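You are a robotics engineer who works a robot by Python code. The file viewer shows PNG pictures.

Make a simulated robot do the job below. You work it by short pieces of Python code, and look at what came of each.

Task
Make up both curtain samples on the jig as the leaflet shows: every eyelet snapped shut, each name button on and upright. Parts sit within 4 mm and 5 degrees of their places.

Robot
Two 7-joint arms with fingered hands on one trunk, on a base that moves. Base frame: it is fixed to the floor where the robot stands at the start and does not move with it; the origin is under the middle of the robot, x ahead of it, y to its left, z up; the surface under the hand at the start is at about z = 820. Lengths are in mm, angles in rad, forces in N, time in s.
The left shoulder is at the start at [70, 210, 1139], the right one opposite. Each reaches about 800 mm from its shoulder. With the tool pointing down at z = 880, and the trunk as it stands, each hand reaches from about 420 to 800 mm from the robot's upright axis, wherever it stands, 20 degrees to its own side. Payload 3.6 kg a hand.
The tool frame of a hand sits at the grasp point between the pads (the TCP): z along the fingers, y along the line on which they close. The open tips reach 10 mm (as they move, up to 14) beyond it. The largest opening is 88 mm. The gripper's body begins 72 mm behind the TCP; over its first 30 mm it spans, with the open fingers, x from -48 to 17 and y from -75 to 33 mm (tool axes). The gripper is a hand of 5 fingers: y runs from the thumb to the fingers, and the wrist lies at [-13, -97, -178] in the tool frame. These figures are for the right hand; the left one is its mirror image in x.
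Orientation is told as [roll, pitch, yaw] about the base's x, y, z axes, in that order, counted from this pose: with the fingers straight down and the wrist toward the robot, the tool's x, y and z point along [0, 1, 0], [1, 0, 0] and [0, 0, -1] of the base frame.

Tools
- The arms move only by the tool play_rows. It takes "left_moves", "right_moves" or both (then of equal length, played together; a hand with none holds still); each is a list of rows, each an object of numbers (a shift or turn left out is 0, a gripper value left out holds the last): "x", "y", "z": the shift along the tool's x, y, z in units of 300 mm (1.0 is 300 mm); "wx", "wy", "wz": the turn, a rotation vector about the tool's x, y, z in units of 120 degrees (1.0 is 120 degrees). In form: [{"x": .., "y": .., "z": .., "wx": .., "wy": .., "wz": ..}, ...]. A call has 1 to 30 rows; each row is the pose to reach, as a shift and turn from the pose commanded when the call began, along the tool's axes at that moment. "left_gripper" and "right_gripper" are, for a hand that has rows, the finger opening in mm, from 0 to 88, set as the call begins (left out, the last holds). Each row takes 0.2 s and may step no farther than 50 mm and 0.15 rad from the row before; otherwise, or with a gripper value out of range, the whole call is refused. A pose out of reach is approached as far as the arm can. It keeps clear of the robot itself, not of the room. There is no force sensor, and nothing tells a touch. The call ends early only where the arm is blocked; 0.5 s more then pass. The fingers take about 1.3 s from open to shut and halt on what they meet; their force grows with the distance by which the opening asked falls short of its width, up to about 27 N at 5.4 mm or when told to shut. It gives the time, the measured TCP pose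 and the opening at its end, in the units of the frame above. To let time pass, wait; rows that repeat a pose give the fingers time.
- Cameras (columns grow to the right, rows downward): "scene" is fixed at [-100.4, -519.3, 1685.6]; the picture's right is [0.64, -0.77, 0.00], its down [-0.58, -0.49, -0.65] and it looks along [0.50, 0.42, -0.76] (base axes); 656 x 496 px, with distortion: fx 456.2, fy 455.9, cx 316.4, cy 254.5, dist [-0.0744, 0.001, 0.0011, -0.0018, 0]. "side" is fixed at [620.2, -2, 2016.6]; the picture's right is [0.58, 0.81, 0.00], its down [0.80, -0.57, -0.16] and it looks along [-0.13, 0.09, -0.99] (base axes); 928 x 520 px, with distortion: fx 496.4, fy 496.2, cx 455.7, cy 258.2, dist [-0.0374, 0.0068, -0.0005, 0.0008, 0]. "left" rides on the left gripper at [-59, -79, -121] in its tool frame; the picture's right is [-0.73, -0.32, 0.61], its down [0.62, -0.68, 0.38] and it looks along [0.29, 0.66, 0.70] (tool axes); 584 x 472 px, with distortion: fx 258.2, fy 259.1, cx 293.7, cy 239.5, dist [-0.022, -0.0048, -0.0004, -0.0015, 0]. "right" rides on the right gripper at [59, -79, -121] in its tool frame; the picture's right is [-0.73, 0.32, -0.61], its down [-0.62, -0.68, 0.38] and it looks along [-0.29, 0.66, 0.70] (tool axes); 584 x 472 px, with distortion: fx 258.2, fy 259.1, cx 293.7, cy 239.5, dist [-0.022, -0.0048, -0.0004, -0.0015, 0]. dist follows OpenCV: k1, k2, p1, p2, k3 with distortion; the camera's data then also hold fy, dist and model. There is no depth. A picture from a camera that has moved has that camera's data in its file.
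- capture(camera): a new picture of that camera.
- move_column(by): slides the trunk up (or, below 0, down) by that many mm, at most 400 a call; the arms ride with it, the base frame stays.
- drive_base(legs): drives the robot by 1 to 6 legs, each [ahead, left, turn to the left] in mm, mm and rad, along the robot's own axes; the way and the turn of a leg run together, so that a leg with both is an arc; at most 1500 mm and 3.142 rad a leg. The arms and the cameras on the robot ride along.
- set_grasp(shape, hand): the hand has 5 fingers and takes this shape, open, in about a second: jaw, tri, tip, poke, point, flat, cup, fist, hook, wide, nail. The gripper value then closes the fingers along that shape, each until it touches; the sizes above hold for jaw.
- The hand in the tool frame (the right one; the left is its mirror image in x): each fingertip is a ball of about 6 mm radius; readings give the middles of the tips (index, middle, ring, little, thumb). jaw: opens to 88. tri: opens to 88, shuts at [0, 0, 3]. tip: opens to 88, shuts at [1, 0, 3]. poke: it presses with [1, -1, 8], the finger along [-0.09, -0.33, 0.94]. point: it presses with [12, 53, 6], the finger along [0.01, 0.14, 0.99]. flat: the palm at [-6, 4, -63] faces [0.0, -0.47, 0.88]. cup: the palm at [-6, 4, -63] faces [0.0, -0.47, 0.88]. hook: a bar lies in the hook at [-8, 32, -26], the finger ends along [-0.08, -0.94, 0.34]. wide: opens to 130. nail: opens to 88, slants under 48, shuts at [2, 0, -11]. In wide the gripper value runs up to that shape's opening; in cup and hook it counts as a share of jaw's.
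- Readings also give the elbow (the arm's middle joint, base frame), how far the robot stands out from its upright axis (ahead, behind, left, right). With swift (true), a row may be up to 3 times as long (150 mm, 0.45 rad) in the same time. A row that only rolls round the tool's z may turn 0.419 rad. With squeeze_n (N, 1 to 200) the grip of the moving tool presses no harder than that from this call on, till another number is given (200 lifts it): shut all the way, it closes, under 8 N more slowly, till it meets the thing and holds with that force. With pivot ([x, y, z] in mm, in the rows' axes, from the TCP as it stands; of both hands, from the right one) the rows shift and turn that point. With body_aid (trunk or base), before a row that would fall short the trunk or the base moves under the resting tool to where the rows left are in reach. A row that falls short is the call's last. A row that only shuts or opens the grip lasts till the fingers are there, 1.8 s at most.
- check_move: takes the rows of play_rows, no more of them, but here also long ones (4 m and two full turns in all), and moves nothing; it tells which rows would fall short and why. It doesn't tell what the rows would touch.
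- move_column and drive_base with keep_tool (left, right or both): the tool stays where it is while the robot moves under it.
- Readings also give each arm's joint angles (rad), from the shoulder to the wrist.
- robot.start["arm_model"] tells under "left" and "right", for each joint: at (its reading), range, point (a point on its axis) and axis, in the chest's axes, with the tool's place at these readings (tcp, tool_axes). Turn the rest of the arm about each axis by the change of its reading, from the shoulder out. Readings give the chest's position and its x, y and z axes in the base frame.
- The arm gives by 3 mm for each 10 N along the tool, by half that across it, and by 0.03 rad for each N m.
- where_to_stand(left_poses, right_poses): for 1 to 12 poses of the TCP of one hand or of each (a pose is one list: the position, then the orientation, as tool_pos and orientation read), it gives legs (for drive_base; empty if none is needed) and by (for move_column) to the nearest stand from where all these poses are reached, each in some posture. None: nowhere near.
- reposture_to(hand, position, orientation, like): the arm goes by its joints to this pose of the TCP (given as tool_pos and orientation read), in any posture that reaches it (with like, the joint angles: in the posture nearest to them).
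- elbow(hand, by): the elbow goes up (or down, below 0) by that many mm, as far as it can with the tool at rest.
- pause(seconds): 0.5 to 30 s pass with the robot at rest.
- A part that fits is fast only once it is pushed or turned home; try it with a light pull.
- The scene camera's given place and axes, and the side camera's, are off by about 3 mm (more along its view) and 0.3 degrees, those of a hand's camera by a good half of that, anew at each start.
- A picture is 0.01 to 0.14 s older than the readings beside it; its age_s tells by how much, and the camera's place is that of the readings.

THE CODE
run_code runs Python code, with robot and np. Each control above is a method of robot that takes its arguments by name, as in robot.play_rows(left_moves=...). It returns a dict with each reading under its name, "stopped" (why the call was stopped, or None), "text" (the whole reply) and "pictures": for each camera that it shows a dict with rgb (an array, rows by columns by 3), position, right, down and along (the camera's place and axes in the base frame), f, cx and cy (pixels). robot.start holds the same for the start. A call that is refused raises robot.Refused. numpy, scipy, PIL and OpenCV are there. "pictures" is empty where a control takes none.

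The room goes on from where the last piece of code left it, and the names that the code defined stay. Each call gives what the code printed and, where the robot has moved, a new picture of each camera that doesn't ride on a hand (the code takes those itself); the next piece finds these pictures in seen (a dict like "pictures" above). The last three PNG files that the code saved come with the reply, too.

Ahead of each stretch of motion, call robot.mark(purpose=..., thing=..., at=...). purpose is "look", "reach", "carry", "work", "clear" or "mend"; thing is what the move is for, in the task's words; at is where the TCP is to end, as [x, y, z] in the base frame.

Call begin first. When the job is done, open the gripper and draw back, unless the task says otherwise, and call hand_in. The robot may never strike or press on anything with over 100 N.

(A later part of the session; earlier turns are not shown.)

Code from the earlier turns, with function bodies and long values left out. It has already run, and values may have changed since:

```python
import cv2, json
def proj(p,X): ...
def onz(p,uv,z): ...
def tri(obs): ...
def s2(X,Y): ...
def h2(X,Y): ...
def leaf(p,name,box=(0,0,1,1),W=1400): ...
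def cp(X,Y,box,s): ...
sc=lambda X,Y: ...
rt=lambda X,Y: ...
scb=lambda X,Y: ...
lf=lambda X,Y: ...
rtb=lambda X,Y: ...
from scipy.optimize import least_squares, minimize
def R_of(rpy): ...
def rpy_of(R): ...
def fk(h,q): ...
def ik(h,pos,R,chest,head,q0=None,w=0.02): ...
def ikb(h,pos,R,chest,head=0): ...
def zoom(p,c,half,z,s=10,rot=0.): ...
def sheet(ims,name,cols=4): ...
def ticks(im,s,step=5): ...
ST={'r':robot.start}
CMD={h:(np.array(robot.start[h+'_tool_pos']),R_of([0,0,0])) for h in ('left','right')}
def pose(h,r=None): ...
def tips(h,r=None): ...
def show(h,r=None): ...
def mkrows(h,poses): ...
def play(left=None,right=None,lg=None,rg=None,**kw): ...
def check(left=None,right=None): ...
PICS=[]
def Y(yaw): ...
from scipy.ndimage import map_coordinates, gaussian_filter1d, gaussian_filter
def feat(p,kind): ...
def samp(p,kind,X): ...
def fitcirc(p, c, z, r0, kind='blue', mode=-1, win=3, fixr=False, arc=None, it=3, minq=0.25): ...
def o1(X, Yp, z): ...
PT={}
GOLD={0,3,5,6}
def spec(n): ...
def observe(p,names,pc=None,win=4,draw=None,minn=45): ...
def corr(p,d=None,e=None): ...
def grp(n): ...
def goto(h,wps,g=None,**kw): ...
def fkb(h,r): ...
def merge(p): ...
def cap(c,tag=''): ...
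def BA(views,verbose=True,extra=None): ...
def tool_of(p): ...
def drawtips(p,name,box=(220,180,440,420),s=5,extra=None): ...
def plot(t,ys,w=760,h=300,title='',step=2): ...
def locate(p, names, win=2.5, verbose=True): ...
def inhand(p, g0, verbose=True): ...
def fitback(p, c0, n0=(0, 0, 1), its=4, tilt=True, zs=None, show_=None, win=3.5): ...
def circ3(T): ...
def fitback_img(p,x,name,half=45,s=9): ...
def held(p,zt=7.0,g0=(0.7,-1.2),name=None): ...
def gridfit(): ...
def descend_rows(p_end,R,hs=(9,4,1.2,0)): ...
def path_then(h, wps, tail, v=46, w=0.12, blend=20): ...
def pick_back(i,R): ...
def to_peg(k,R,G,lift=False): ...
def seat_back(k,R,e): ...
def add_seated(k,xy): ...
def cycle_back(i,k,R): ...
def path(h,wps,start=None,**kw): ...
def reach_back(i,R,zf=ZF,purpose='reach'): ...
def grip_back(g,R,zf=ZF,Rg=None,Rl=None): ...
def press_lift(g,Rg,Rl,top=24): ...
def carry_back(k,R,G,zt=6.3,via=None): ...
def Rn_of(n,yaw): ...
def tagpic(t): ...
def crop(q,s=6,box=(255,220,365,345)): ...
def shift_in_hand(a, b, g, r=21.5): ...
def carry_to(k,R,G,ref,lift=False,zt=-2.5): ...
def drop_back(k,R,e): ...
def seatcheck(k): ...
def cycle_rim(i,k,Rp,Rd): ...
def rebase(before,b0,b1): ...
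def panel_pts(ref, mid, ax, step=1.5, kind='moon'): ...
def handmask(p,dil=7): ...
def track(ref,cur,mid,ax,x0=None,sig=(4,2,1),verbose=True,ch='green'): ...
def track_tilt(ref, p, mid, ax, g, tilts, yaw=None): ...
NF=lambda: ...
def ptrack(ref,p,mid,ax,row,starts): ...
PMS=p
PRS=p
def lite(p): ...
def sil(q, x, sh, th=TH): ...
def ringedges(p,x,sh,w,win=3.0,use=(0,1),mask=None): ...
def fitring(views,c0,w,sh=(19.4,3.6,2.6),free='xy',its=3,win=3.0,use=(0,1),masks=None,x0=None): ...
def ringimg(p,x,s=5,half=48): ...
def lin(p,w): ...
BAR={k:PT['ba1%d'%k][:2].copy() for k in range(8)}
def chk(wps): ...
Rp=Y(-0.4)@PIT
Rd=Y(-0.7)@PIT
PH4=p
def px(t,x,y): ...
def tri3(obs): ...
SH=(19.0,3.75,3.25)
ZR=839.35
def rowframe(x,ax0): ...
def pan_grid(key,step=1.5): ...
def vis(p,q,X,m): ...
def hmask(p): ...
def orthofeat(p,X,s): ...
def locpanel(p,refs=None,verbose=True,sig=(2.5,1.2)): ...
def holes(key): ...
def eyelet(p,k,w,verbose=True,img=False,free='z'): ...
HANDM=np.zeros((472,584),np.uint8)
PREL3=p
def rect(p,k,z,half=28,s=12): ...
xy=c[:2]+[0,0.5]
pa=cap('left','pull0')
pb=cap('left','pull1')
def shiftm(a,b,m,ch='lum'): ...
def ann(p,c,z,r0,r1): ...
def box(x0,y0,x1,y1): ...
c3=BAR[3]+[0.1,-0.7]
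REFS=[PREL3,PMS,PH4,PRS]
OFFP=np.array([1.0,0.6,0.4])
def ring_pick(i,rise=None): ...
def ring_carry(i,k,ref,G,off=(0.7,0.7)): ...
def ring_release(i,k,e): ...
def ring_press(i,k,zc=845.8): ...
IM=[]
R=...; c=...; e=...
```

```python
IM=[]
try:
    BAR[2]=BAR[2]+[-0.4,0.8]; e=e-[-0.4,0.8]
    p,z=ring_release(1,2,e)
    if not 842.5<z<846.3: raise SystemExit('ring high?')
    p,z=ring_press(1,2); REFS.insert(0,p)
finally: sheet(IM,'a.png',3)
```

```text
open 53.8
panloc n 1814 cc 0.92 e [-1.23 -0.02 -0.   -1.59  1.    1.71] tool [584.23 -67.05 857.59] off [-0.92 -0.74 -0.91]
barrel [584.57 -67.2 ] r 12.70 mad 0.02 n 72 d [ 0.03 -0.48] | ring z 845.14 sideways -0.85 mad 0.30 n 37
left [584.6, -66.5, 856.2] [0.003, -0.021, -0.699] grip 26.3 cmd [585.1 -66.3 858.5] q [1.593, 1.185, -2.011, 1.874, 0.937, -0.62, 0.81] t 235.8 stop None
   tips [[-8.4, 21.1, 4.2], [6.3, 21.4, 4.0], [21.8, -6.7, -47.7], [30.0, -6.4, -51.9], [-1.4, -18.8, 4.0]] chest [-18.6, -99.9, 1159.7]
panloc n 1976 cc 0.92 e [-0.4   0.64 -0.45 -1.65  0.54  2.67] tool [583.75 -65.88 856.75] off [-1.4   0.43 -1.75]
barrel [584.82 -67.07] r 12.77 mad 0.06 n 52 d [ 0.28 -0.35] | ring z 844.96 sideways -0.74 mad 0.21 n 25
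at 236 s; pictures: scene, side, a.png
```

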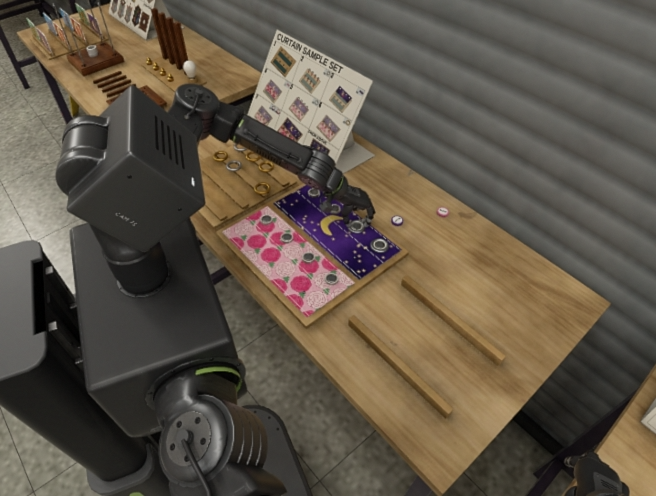

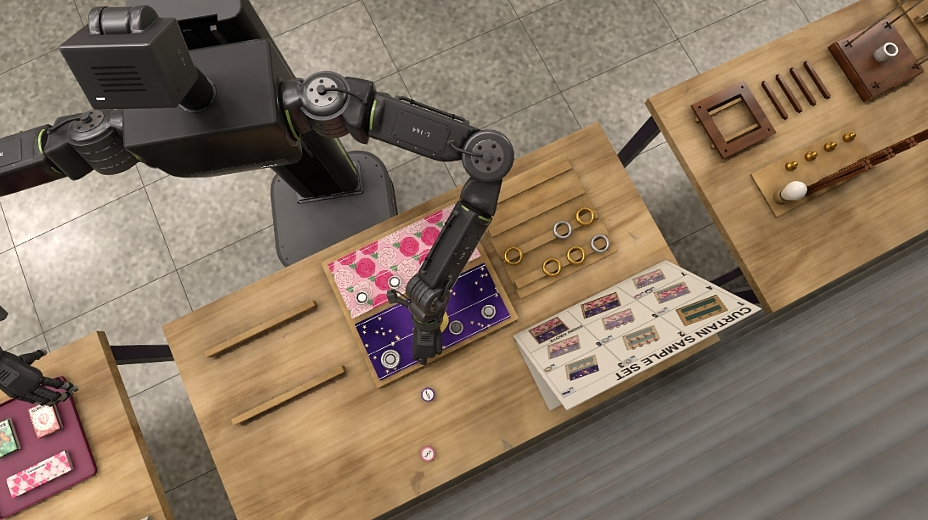

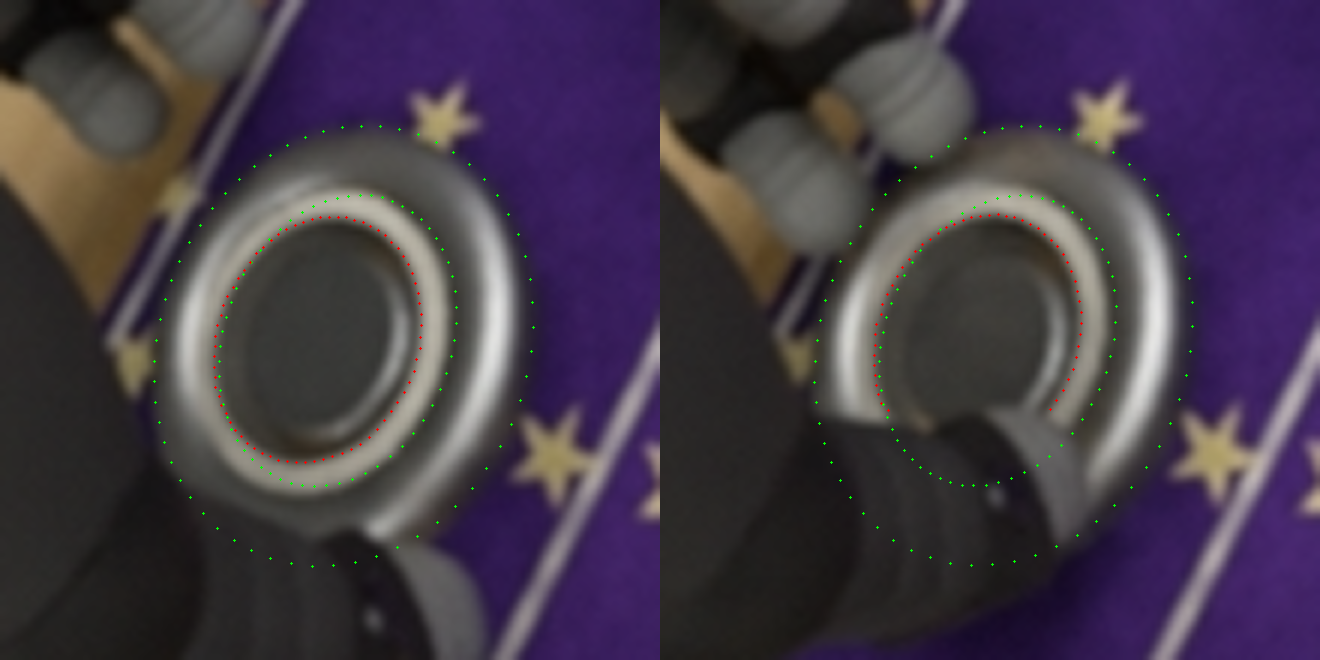

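```python
ims=[]
for t,k in (('rrel3',3),('pr3_0',3),('pr3_1',3),('pull0',3),('pull1',3),('rrel2',2),('rprs2',2)):
    q=tagpic(t)
    if 'e' not in q: locpanel(q,verbose=False)
    print(t,end=' '); eyelet(q,k,'sp'); ims.append(rect(q,k,847.7,s=7))
for t in ('rhov2','rrel2','rprs2'):
    print(t,'ring3 from afar',end=' '); eyelet(tagpic(t),3,'sp')
ims.append(rect(tagpic('rprs2'),3,847.7,s=7))
sheet(ims,'a.png')
```

```text
rrel3 barrel [ 570.48 -151.85] r 12.70 mad 0.07 n 72 d [ 0.18 -0.15] | ring z 844.14 sideways -1.10 mad 0.38 n 35
pr3_0 barrel [ 570.41 -151.75] r 12.76 mad 0.06 n 52 d [ 0.11 -0.05] | ring z 843.86 sideways -0.91 mad 0.29 n 28
pr3_1 barrel [ 569.94 -151.55] r 12.48 mad 0.07 n 54 d [-0.36  0.15] | ring z 844.15 sideways -0.19 mad 0.11 n 26
pull0 barrel [ 569.39 -150.91] r 12.68 mad 0.05 n 72 d [-0.91  0.79] | ring z 843.41 sideways -0.36 mad 0.22 n 22
pull1 barrel [ 569.45 -150.97] r 12.69 mad 0.05 n 72 d [-0.85  0.73] | ring z 843.36 sideways -0.38 mad 0.13 n 22
rrel2 barrel [584.57 -67.2 ] r 12.70 mad 0.02 n 72 d [ 0.03 -0.48] | ring z 845.14 sideways -0.85 mad 0.30 n 37
rprs2 barrel [584.82 -67.07] r 12.77 mad 0.06 n 52 d [ 0.28 -0.35] | ring z 844.96 sideways -0.74 mad 0.21 n 25
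rhov2 ring3 from afar barrel [ 569.9  -150.13] r 12.64 mad 0.06 n 72 d [-0.4   1.57] | ring z 843.67 sideways -0.15 mad 0.30 n 41
rrel2 ring3 from afar barrel [ 570.05 -150.26] r 12.63 mad 0.08 n 72 d [-0.25  1.44] | ring z 844.18 sideways 0.55 mad 0.34 n 41
rprs2 ring3 from afar barrel [ 570.23 -149.81] r 12.65 mad 0.07 n 72 d [-0.07  1.89] | ring z 843.56 sideways 0.03 mad 0.35 n 42
at 236 s; pictures: a.png
```

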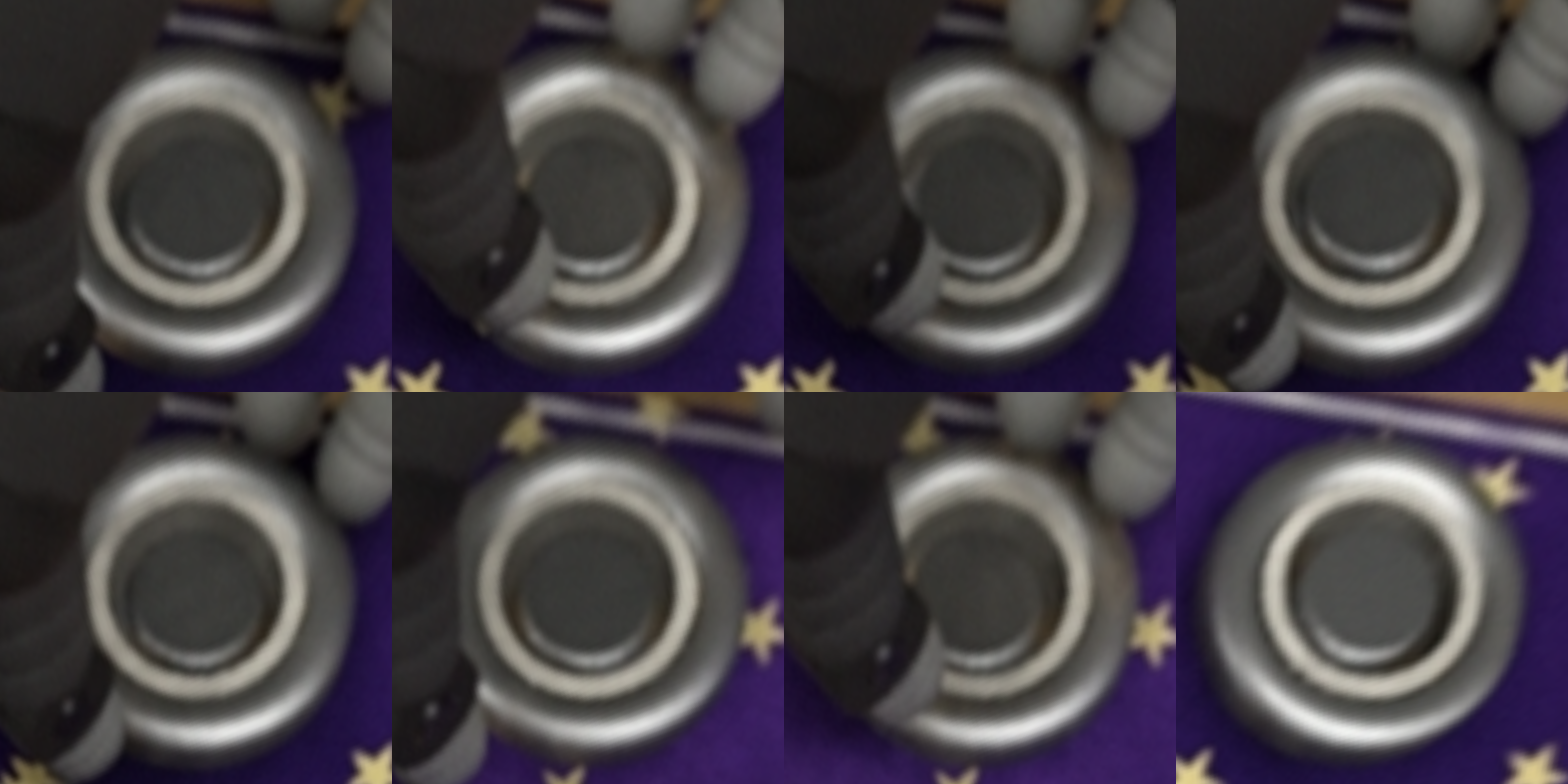

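```python
def relshift(a,b,k,ang=(-170,-75)):
    # shift (mm, x and y) of the ring's highlight against the barrel between two pictures
    s=6; half=28; out=[]
    ims=[rect(q,k,847.7,half,s).astype(np.float32).mean(2) for q in(a,b)]
    n=ims[0].shape[0]; g=(np.arange(n)+.5)/s-half; X,Yy=np.meshgrid(-g,-g,indexing='ij'); r=np.hypot(X,Yy); th=np.degrees(np.arctan2(Yy,X))
    hp=[cv2.GaussianBlur(i,(0,0),2)-cv2.GaussianBlur(i,(0,0),12) for i in ims]
    for m in ((r>11)&(r<15.5)&(th>-175)&(th<-20),(r>17)&(r<25)&(th>ang[0])&(th<ang[1])):
        yy,xx=np.nonzero(m); f=lambda d:-np.corrcoef(hp[0][yy,xx],map_coordinates(hp[1],[yy+d[0],xx+d[1]],order=1))[0,1]
        so=minimize(f,[0,0],method='Nelder-Mead',options=dict(xatol=0.02,initial_simplex=[[0,0],[2,0],[0,2]])); out.append((-so.x/s,round(-so.fun,3)))
    return out
for a,b,k in (('rrel3','pr3_0',3),('pr3_0','pr3_1',3),('pr3_0','pull0',3),('rrel3','pull0',3),('pull0','pull1',3),('rrel2','rprs2',2)):
    o_=relshift(tagpic(a),tagpic(b),k); print(a,b,'barrel',o_[0],'ring',o_[1],'rel',o_[1][0]-o_[0][0])
```

```text
rrel3 pr3_0 barrel (array([-0.  , -0.08]), np.float64(0.98)) ring (array([ 0.09, -0.01]), np.float64(0.997)) rel [0.09 0.07]
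pr3_0 pr3_1 barrel (array([0.2 , 0.34]), np.float64(0.985)) ring (array([0.25, 0.64]), np.float64(0.997)) rel [0.04 0.3 ]
pr3_0 pull0 barrel (array([0.08, 0.1 ]), np.float64(0.955)) ring (array([-0.11,  0.31]), np.float64(0.996)) rel [-0.19  0.22]
rrel3 pull0 barrel (array([0.07, 0.  ]), np.float64(0.971)) ring (array([-0.02,  0.31]), np.float64(0.998)) rel [-0.09  0.31]
pull0 pull1 barrel (array([-0.04,  0.02]), np.float64(0.985)) ring (array([ 0.06, -0.05]), np.float64(0.998)) rel [ 0.1  -0.07]
rrel2 rprs2 barrel (array([ 0.06, -0.07]), np.float64(0.985)) ring (array([-0.17,  0.23]), np.float64(0.996)) rel [-0.24  0.3 ]
at 236 s; pictures: none, as the robot has not moved
```

```python
def ring_cycle(i,k,off=(0.9,1.0)):
    global IM
    ref,G=ring_pick(i); d,cc,e=ring_carry(i,k,ref,G,off); p=PICS[-1]
    f=fitcirc(corr(p),BAR[k],847.7,12.6,kind='lum',mode=1,win=2.2,fixr=True,arc=(-95,95))
    if f is not None and f['mad']<0.2 and f['n']>40 and np.abs(f['c'][:2]-BAR[k]).max()<2:
        db=f['c'][:2]-BAR[k]; BAR[k]=BAR[k]+db; e=e-db
    print('err to barrel',e)
    if np.abs(d).max()>2.5 or cc<0.6 or np.abs(e).max()>3.5: raise SystemExit('check hover')
    p,z=ring_release(i,k,e)
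    if not 842.5<z<846.3: raise SystemExit('ring high?')
    p2,z=ring_press(i,k); REFS.insert(0,p2)
    o_=relshift(p,p2,k); print('snap shift',o_[1][0]-o_[0][0],o_[0][1],o_[1][1])
IM=[]
try: ring_cycle(2,1)
finally: sheet(IM,'a.png',3)
```

```text
left [557.7, 363.0, 836.0] [-0.002, -0.018, -0.398] grip 53.6 cmd [558.9 363.5 837.3] q [1.869, 1.915, -2.203, 1.316, 2.065, -0.67, -0.817] t 239.2 stop None
   tips [[-7.2, 33.2, 4.0], [7.5, 32.3, 2.8], [21.8, -6.7, -47.7], [30.0, -6.4, -51.9], [0.0, -34.2, 3.1]] chest [-19.2, -99.2, 1157.5]
ring [558.73 363.09] 0.29 59 moved [ 0.43 -0.11] tool [ 0.01  0.77 -1.9 ]
grip 41.7 (array([-1.  ,  0.11]), np.float64(27.91627632959474))
gripped [-0.11  0.9  -2.48] 0.2 54
left [597.8, 15.6, 851.2] [-0.005, -0.016, -0.696] grip 41.3 cmd [599.3  17.4 850.3] q [1.569, 1.365, -2.007, 1.803, 1.185, -0.508, 0.424] t 243.8 stop None
   tips [[-7.7, 27.8, 4.9], [7.2, 26.8, 5.0], [20.4, -6.2, -48.7], [30.5, -7.1, -54.3], [0.0, -26.6, 3.1]] chest [-19.0, -100.2, 1162.2]
panloc n 2862 cc 0.97 e [-0.26  1.04 -0.8  -2.88  1.02  2.1 ] tool [597.65  17.23 850.62] off [-1.65 -0.13  0.33]
shift [-0.35  0.75] 0.91 err [-0.77  0.91] barrel seen at (array([0.32, 0.64]), np.float64(0.1), 60)
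err to barrel [-1.08  0.29]
open 54.6
panloc n 2859 cc 0.97 e [-0.57  1.39 -0.41 -1.66  1.32  0.68] tool [598.88  17.03 856.79] off [-0.95 -0.18 -1.71]
barrel [598.75  16.76] r 12.67 mad 0.03 n 72 d [-0.25 -0.1 ] | ring z 845.74 sideways -0.53 mad 0.30 n 35
left [596.6, 17.0, 857.4] [-0.005, -0.02, -0.695] grip 30.0 cmd [599.8  17.2 858.5] q [1.573, 1.377, -1.986, 1.815, 1.203, -0.531, 0.407] t 249.1 stop None
   tips [[-7.0, 20.6, 3.5], [7.0, 20.1, 2.5], [20.7, -5.7, -47.0], [30.8, -7.8, -51.7], [-1.0, -24.5, 3.2]] chest [-19.0, -100.0, 1162.0]
panloc n 2950 cc 0.97 e [ 0.82  1.14  0.12 -1.91  1.37  0.4 ] tool [598.01  18.01 857.95] off [-1.82  0.8  -0.55]
barrel [598.28  17.2 ] r 12.68 mad 0.07 n 69 d [-0.72  0.34] | ring z 845.69 sideways -0.48 mad 0.09 n 18
snap shift [-0.84  0.22] 0.98 0.986
at 249 s; pictures: scene, side, a.png
```

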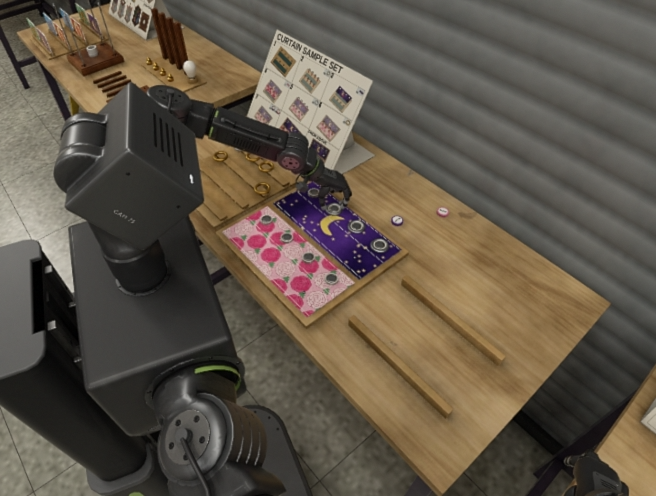

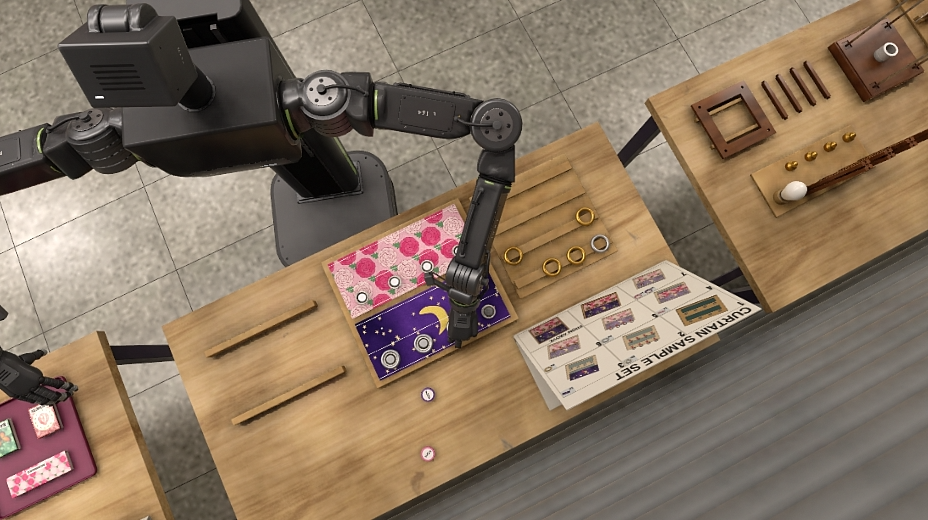

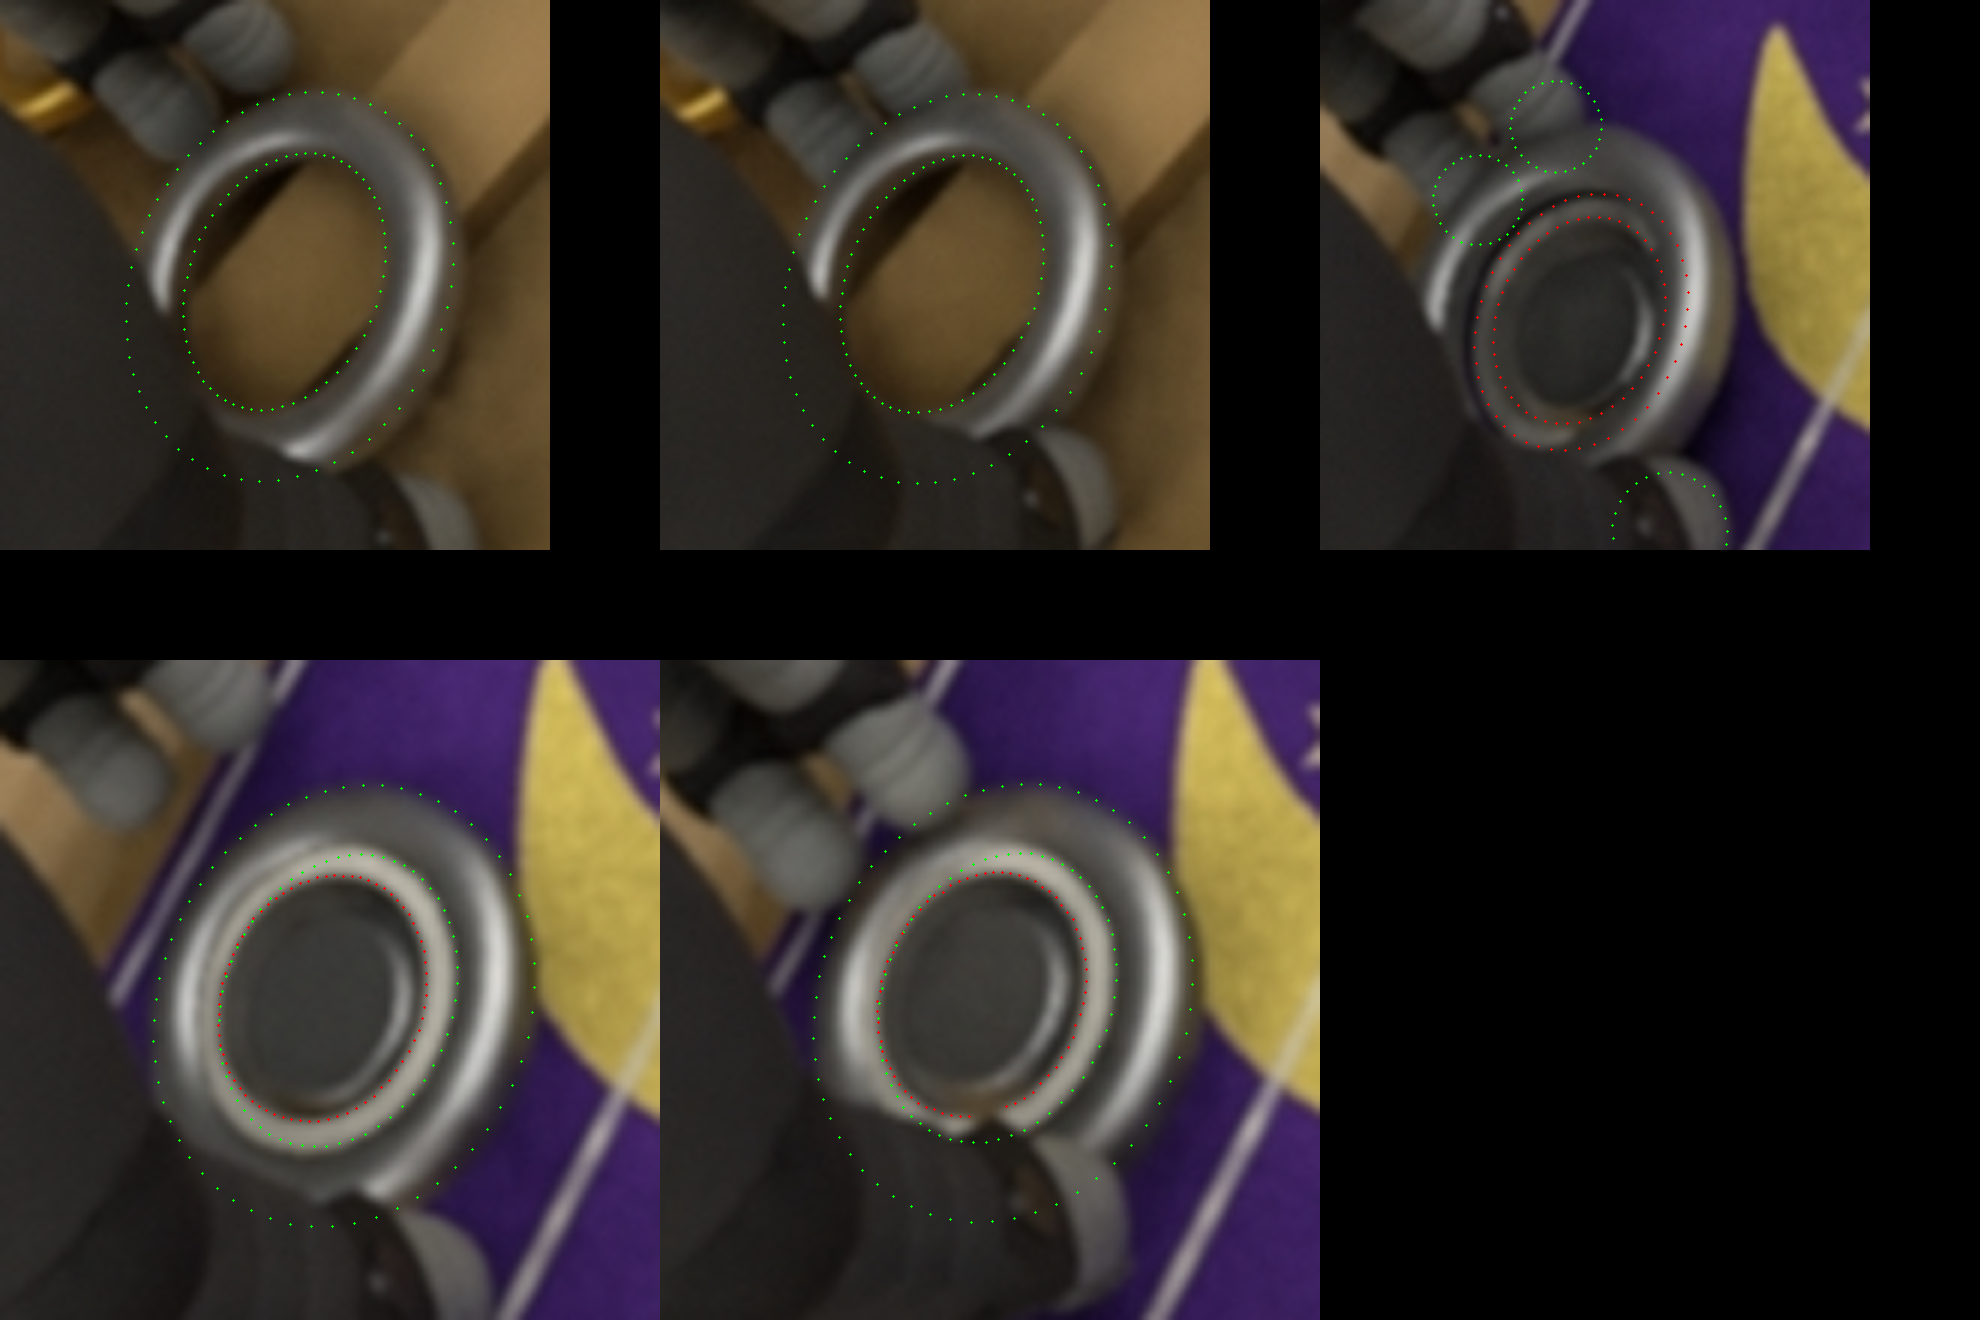

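```python
def relshift2(a,ka,b,kb,ang=(-170,-75)):
    s=6; half=28; out=[]
    ims=[rect(q,k,847.7,half,s).astype(np.float32).mean(2) for q,k in((a,ka),(b,kb))]
    n=ims[0].shape[0]; g=(np.arange(n)+.5)/s-half; X,Yy=np.meshgrid(-g,-g,indexing='ij'); r=np.hypot(X,Yy); th=np.degrees(np.arctan2(Yy,X))
    hp=[cv2.GaussianBlur(i,(0,0),2)-cv2.GaussianBlur(i,(0,0),8) for i in ims]
    for m in ((r>11)&(r<15.5)&(th>-175)&(th<-20),(r>17)&(r<23)&(th>ang[0])&(th<ang[1])):
        yy,xx=np.nonzero(m); f=lambda d:-np.corrcoef(hp[0][yy,xx],map_coordinates(hp[1],[yy+d[0],xx+d[1]],order=1))[0,1]
        so=minimize(f,[0,0],method='Nelder-Mead',options=dict(xatol=0.02,initial_simplex=[[0,0],[2,0],[0,2]])); out.append((-so.x/s,round(-so.fun,3)))
    return out[1][0]-out[0][0],out[0][1],out[1][1]
for t,k in (('rrel3',3),('pr3_1',3),('pull0',3),('rrel2',2),('rrel1',1),('rprs1',1)): print(t,relshift2(tagpic('rprs2'),2,tagpic(t),k))
def ring_press(i,k,zc=845.8):
    gold=i in GOLD; name=('gold' if gold else 'silver')+' ring: press it shut on its eyelet back'; c,R=CMD['left']; t,Rt=tool_of(PICS[-1])
    xy=c[:2]+np.clip(0.8*(BAR[k]+(R@[0,1.0,0])[:2]-t[:2]),-2,2)
    robot.mark(purpose='work',thing=name,at=[float(xy[0]),float(xy[1]),855.])
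    play(left=[(np.r_[xy,z],R) for z in (858.8,857.6,854,850,846.8,zc,zc,zc,852,858.5)],lg=27,squeeze_n=30); show('left')
    p=cap('left','rprs%d'%k); locpanel(p); z,im=eyelet(p,k,'gp' if gold else 'sp',img=True); IM.append(im)
    return p,z
b=PT['ri7'][:2]; print(chk([(CMD['left'][0]+[0,0,14],Rd),(np.r_[b,872],Rp),(np.r_[b,836],Rp),(np.r_[b,868],Rp),(np.r_[BAR[0],868],Rd),(np.r_[BAR[0],845],Rd)]))
```

```text
rrel3 (array([ 0.02, -0.46]), np.float64(0.985), np.float64(0.978))
pr3_1 (array([ 0.14, -0.07]), np.float64(0.979), np.float64(0.979))
pull0 (array([-0.15, -0.13]), np.float64(0.972), np.float64(0.979))
rrel2 (array([ 0.23, -0.28]), np.float64(0.985), np.float64(0.995))
rrel1 (array([ 0.86, -0.2 ]), np.float64(0.982), np.float64(0.97))
rprs1 (array([-0.04, -0.04]), np.float64(0.974), np.float64(0.983))
every row is in reach
at 249 s; pictures: scene, side
```

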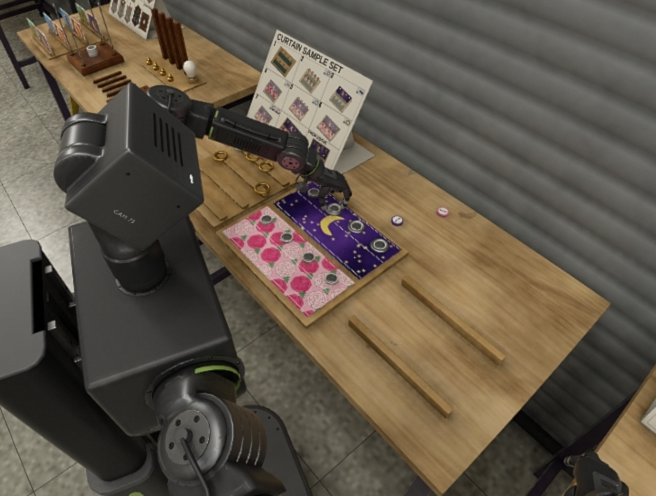

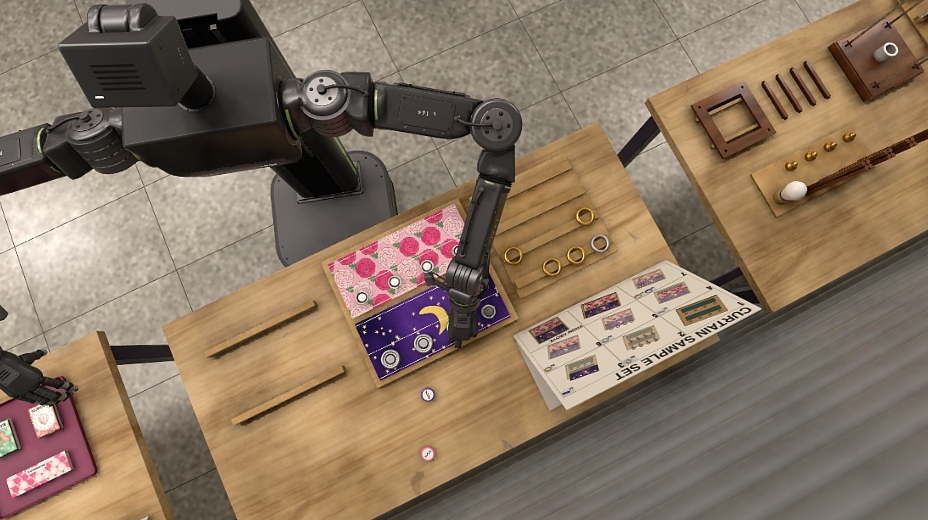

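```python
IM=[]
try:
    ring_cycle(7,0); print('vs snapped',relshift2(tagpic('rprs2'),2,tagpic('rrel0'),0),relshift2(tagpic('rprs2'),2,tagpic('rprs0'),0))
finally: sheet(IM,'a.png',3)
```

```text
left [638.2, 415.4, 836.7] [0.001, -0.025, -0.403] grip 52.7 cmd [638.9 416.9 837.3] q [0.922, 1.323, -1.609, 0.333, 2.882, -0.97, -1.377] t 252.5 stop None
   tips [[-7.5, 33.1, 3.5], [6.5, 33.4, 2.6], [20.7, -5.7, -47.0], [30.8, -7.8, -51.7], [-0.4, -32.6, 1.8]] chest [-18.0, -99.0, 1158.9]
ring [639.36 415.82] 0.19 57 moved [ 1.06 -0.78] tool [ 0.25  0.7  -2.59]
grip 42.4 (array([0.26, 0.07]), np.float64(27.76724174195839))
gripped [ 0.55  1.08 -2.47] 0.22 55
left [612.5, 99.2, 850.4] [-0.003, -0.025, -0.697] grip 40.7 cmd [614.  101.3 850.3] q [1.011, 1.51, -1.405, 1.679, 1.564, -0.513, -0.106] t 257.4 stop None
   tips [[-6.5, 27.0, 3.8], [7.3, 28.9, 4.3], [20.9, -3.7, -48.6], [29.7, -6.9, -53.8], [-0.7, -26.6, 3.6]] chest [-16.9, -99.7, 1159.4]
panloc n 2641 cc 0.98 e [-0.51  1.33  0.18 -0.49  0.72  0.64] tool [612.23 100.97 850.76] off [-1.72 -0.3   0.47]
shift [-0.87 -0.19] 0.84 err [-0.87  0.75] barrel seen at (array([-0.02,  0.74]), np.float64(0.1), 60)
err to barrel [-0.84  0.03]
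open 53.2
panloc n 2732 cc 0.98 e [-0.35  0.72 -1.11 -0.65  0.59  1.58] tool [612.66 101.88 858.24] off [-1.72  0.62 -0.26]
barrel [613.63 100.9 ] r 12.70 mad 0.07 n 72 d [ 0.02 -0.17] | ring z 845.26 sideways -0.93 mad 0.21 n 40
left [616.4, 98.9, 858.5] [-0.002, -0.025, -0.697] grip 30.7 cmd [615.7 100.1 858.5] q [1.016, 1.511, -1.384, 1.677, 1.571, -0.538, -0.112] t 262.3 stop None
   tips [[-7.0, 18.9, 3.7], [6.8, 19.2, 3.3], [20.9, -6.6, -47.3], [31.3, -6.6, -51.5], [0.1, -22.9, 3.4]] chest [-16.5, -99.7, 1159.4]
panloc n 2693 cc 0.98 e [-0.49  1.06 -0.17  0.13  0.23 -3.82] tool [616.06 100.19 858.64] off [0.31 0.1  0.14]
barrel [613.75 100.98] r 12.70 mad 0.08 n 62 d [ 0.14 -0.08] | ring z 844.31 sideways -0.66 mad 0.38 n 31
snap shift [-0.55  0.31] 0.969 0.995
vs snapped (array([ 0.59, -0.42]), np.float64(0.981), np.float64(0.977)) (array([-0.06, -0.1 ]), np.float64(0.972), np.float64(0.979))
at 262 s; pictures: scene, side, a.png
```

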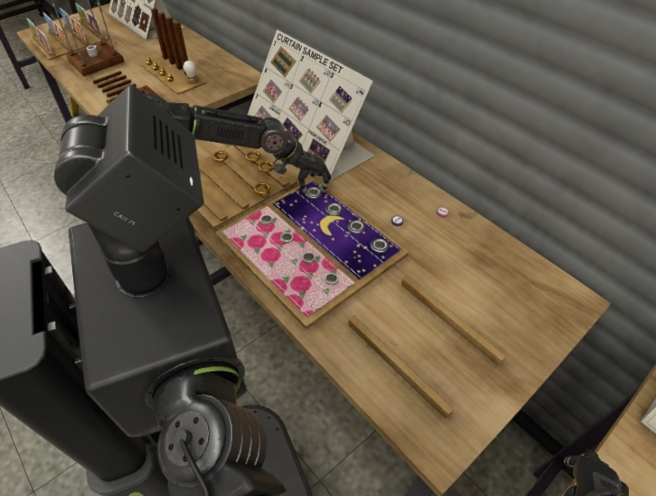

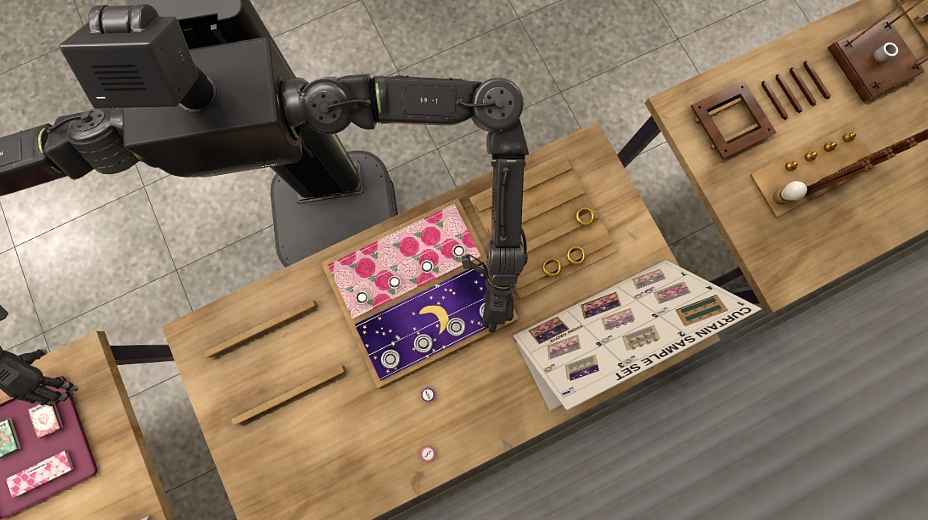

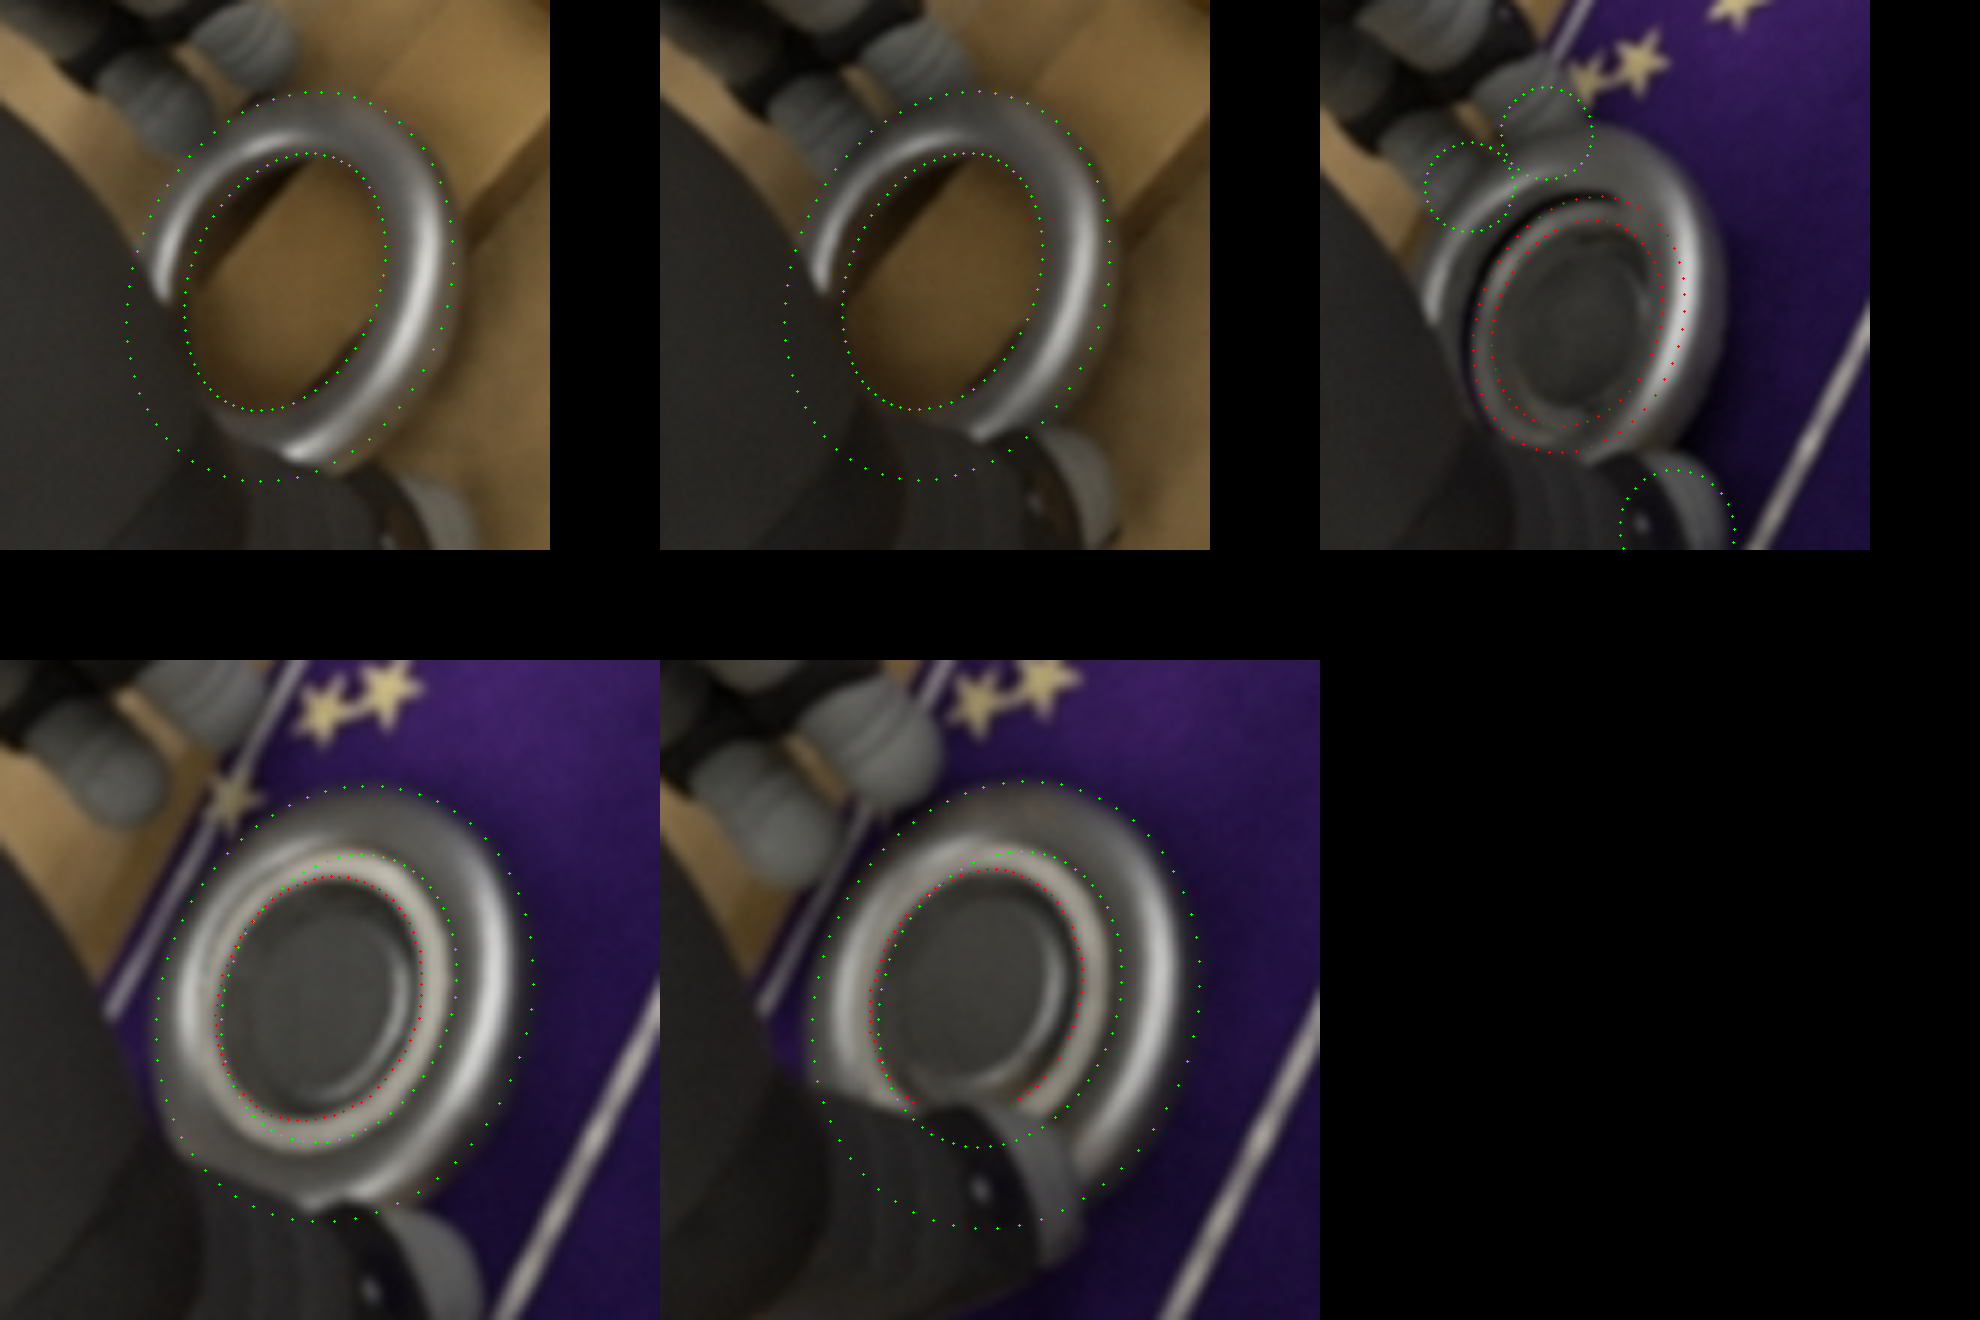

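```python
def ring_press(i,k,zc=845.8):
    gold=i in GOLD; name=('gold' if gold else 'silver')+' ring: press it shut on its eyelet back'; c,R=CMD['left']; t,Rt=tool_of(PICS[-1])
    xy=c[:2]+np.clip(0.5*(BAR[k]+(R@[0,0.6,0])[:2]-t[:2]),-1.5,1.5)
    robot.mark(purpose='work',thing=name,at=[float(xy[0]),float(xy[1]),855.])
    play(left=[(np.r_[xy,z],R) for z in (858.8,857.6,854,850,846.8,zc,zc,zc,852,858.5)],lg=27,squeeze_n=30); show('left')
    p=cap('left','rprs%d'%k); locpanel(p); z,im=eyelet(p,k,'gp' if gold else 'sp',img=True); IM.append(im)
    return p,z
w=[(CMD['left'][0]+[0,0,14],Rd)]
for i,k in ((3,4),(6,5),(5,6),(0,7)):
    b=PT['ri%d'%i][:2]; w+=[(np.r_[b,872],Rp),(np.r_[b,836],Rp),(np.r_[b,868],Rp),(np.r_[BAR[k],868],Rd),(np.r_[BAR[k],845],Rd),(np.r_[BAR[k],872],Rd)]
r=chk(w); print(r)
for t in ('rprs0','rprs1','rose_press'):
    q=corr(tagpic(t))
    for k in range(4,8):
        u=proj(q,np.r_[BAR[k],847.7])
        if 20<u[0]<564 and 20<u[1]<452:
            f=fitcirc(q,BAR[k],847.7,12.6,kind='lum',mode=1,win=2.5)
            if f: print(t,k,f['c'][:2]-BAR[k],round(f['r'],2),round(f['mad'],2),f['n'])
IM=[]
if 'every' in r:
    try:
        ref,G=ring_pick(3); d,cc,e=ring_carry(3,4,ref,G,(1.2,0.6))
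    finally: sheet(IM,'a.png',3)
```

```text
every row is in reach
rose_press 5 [-1.56 -0.49] 12.63 0.01 69
rose_press 6 [ 0.66 -0.17] 13.79 0.11 27
rose_press 7 [-0.2   1.07] 12.25 0.17 65
left [563.3, 428.6, 837.4] [0.0, -0.022, -0.399] grip 52.9 cmd [565.1 428.6 837.3] q [1.347, 1.717, -2.046, 0.946, 2.829, -0.728, -1.363] t 265.6 stop None
   tips [[-6.9, 32.9, 3.1], [7.2, 32.7, 2.5], [20.9, -6.6, -47.3], [31.3, -6.6, -51.5], [-0.3, -34.1, 1.9]] chest [-18.4, -99.0, 1155.2]
ring [563.39 427.95] 0.46 74 moved [-1.11 -0.35] tool [-0.52 -0.24 -2.2 ]
grip 42.0 (array([-0.06, -0.15]), np.float64(27.957170831962145))
gripped [-0.66  0.11 -2.49] 0.36 76
left [456.0, 125.4, 849.5] [-0.002, -0.024, -0.699] grip 41.4 cmd [456.9 127.5 850.3] q [0.803, 1.932, -1.499, 2.232, 0.981, -0.253, 0.476] t 270.3 stop None
   tips [[-7.5, 26.8, 3.3], [7.0, 26.9, 2.8], [21.3, -5.8, -48.5], [29.5, -7.6, -54.1], [-0.6, -26.5, 3.7]] chest [-20.3, -99.4, 1154.0]
panloc n 3893 cc 0.68 e [-0.08  0.4   0.04 -0.17  0.36  4.7 ] tool [455.94 126.1  850.12] off [-0.98 -1.44 -0.18]
shift [0.26 0.5 ] 0.92 err [ 0.18 -0.8 ] barrel seen at (array([-1.13, -0.24]), np.float64(0.1), 53)
at 270 s; pictures: scene, side, a.png
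```

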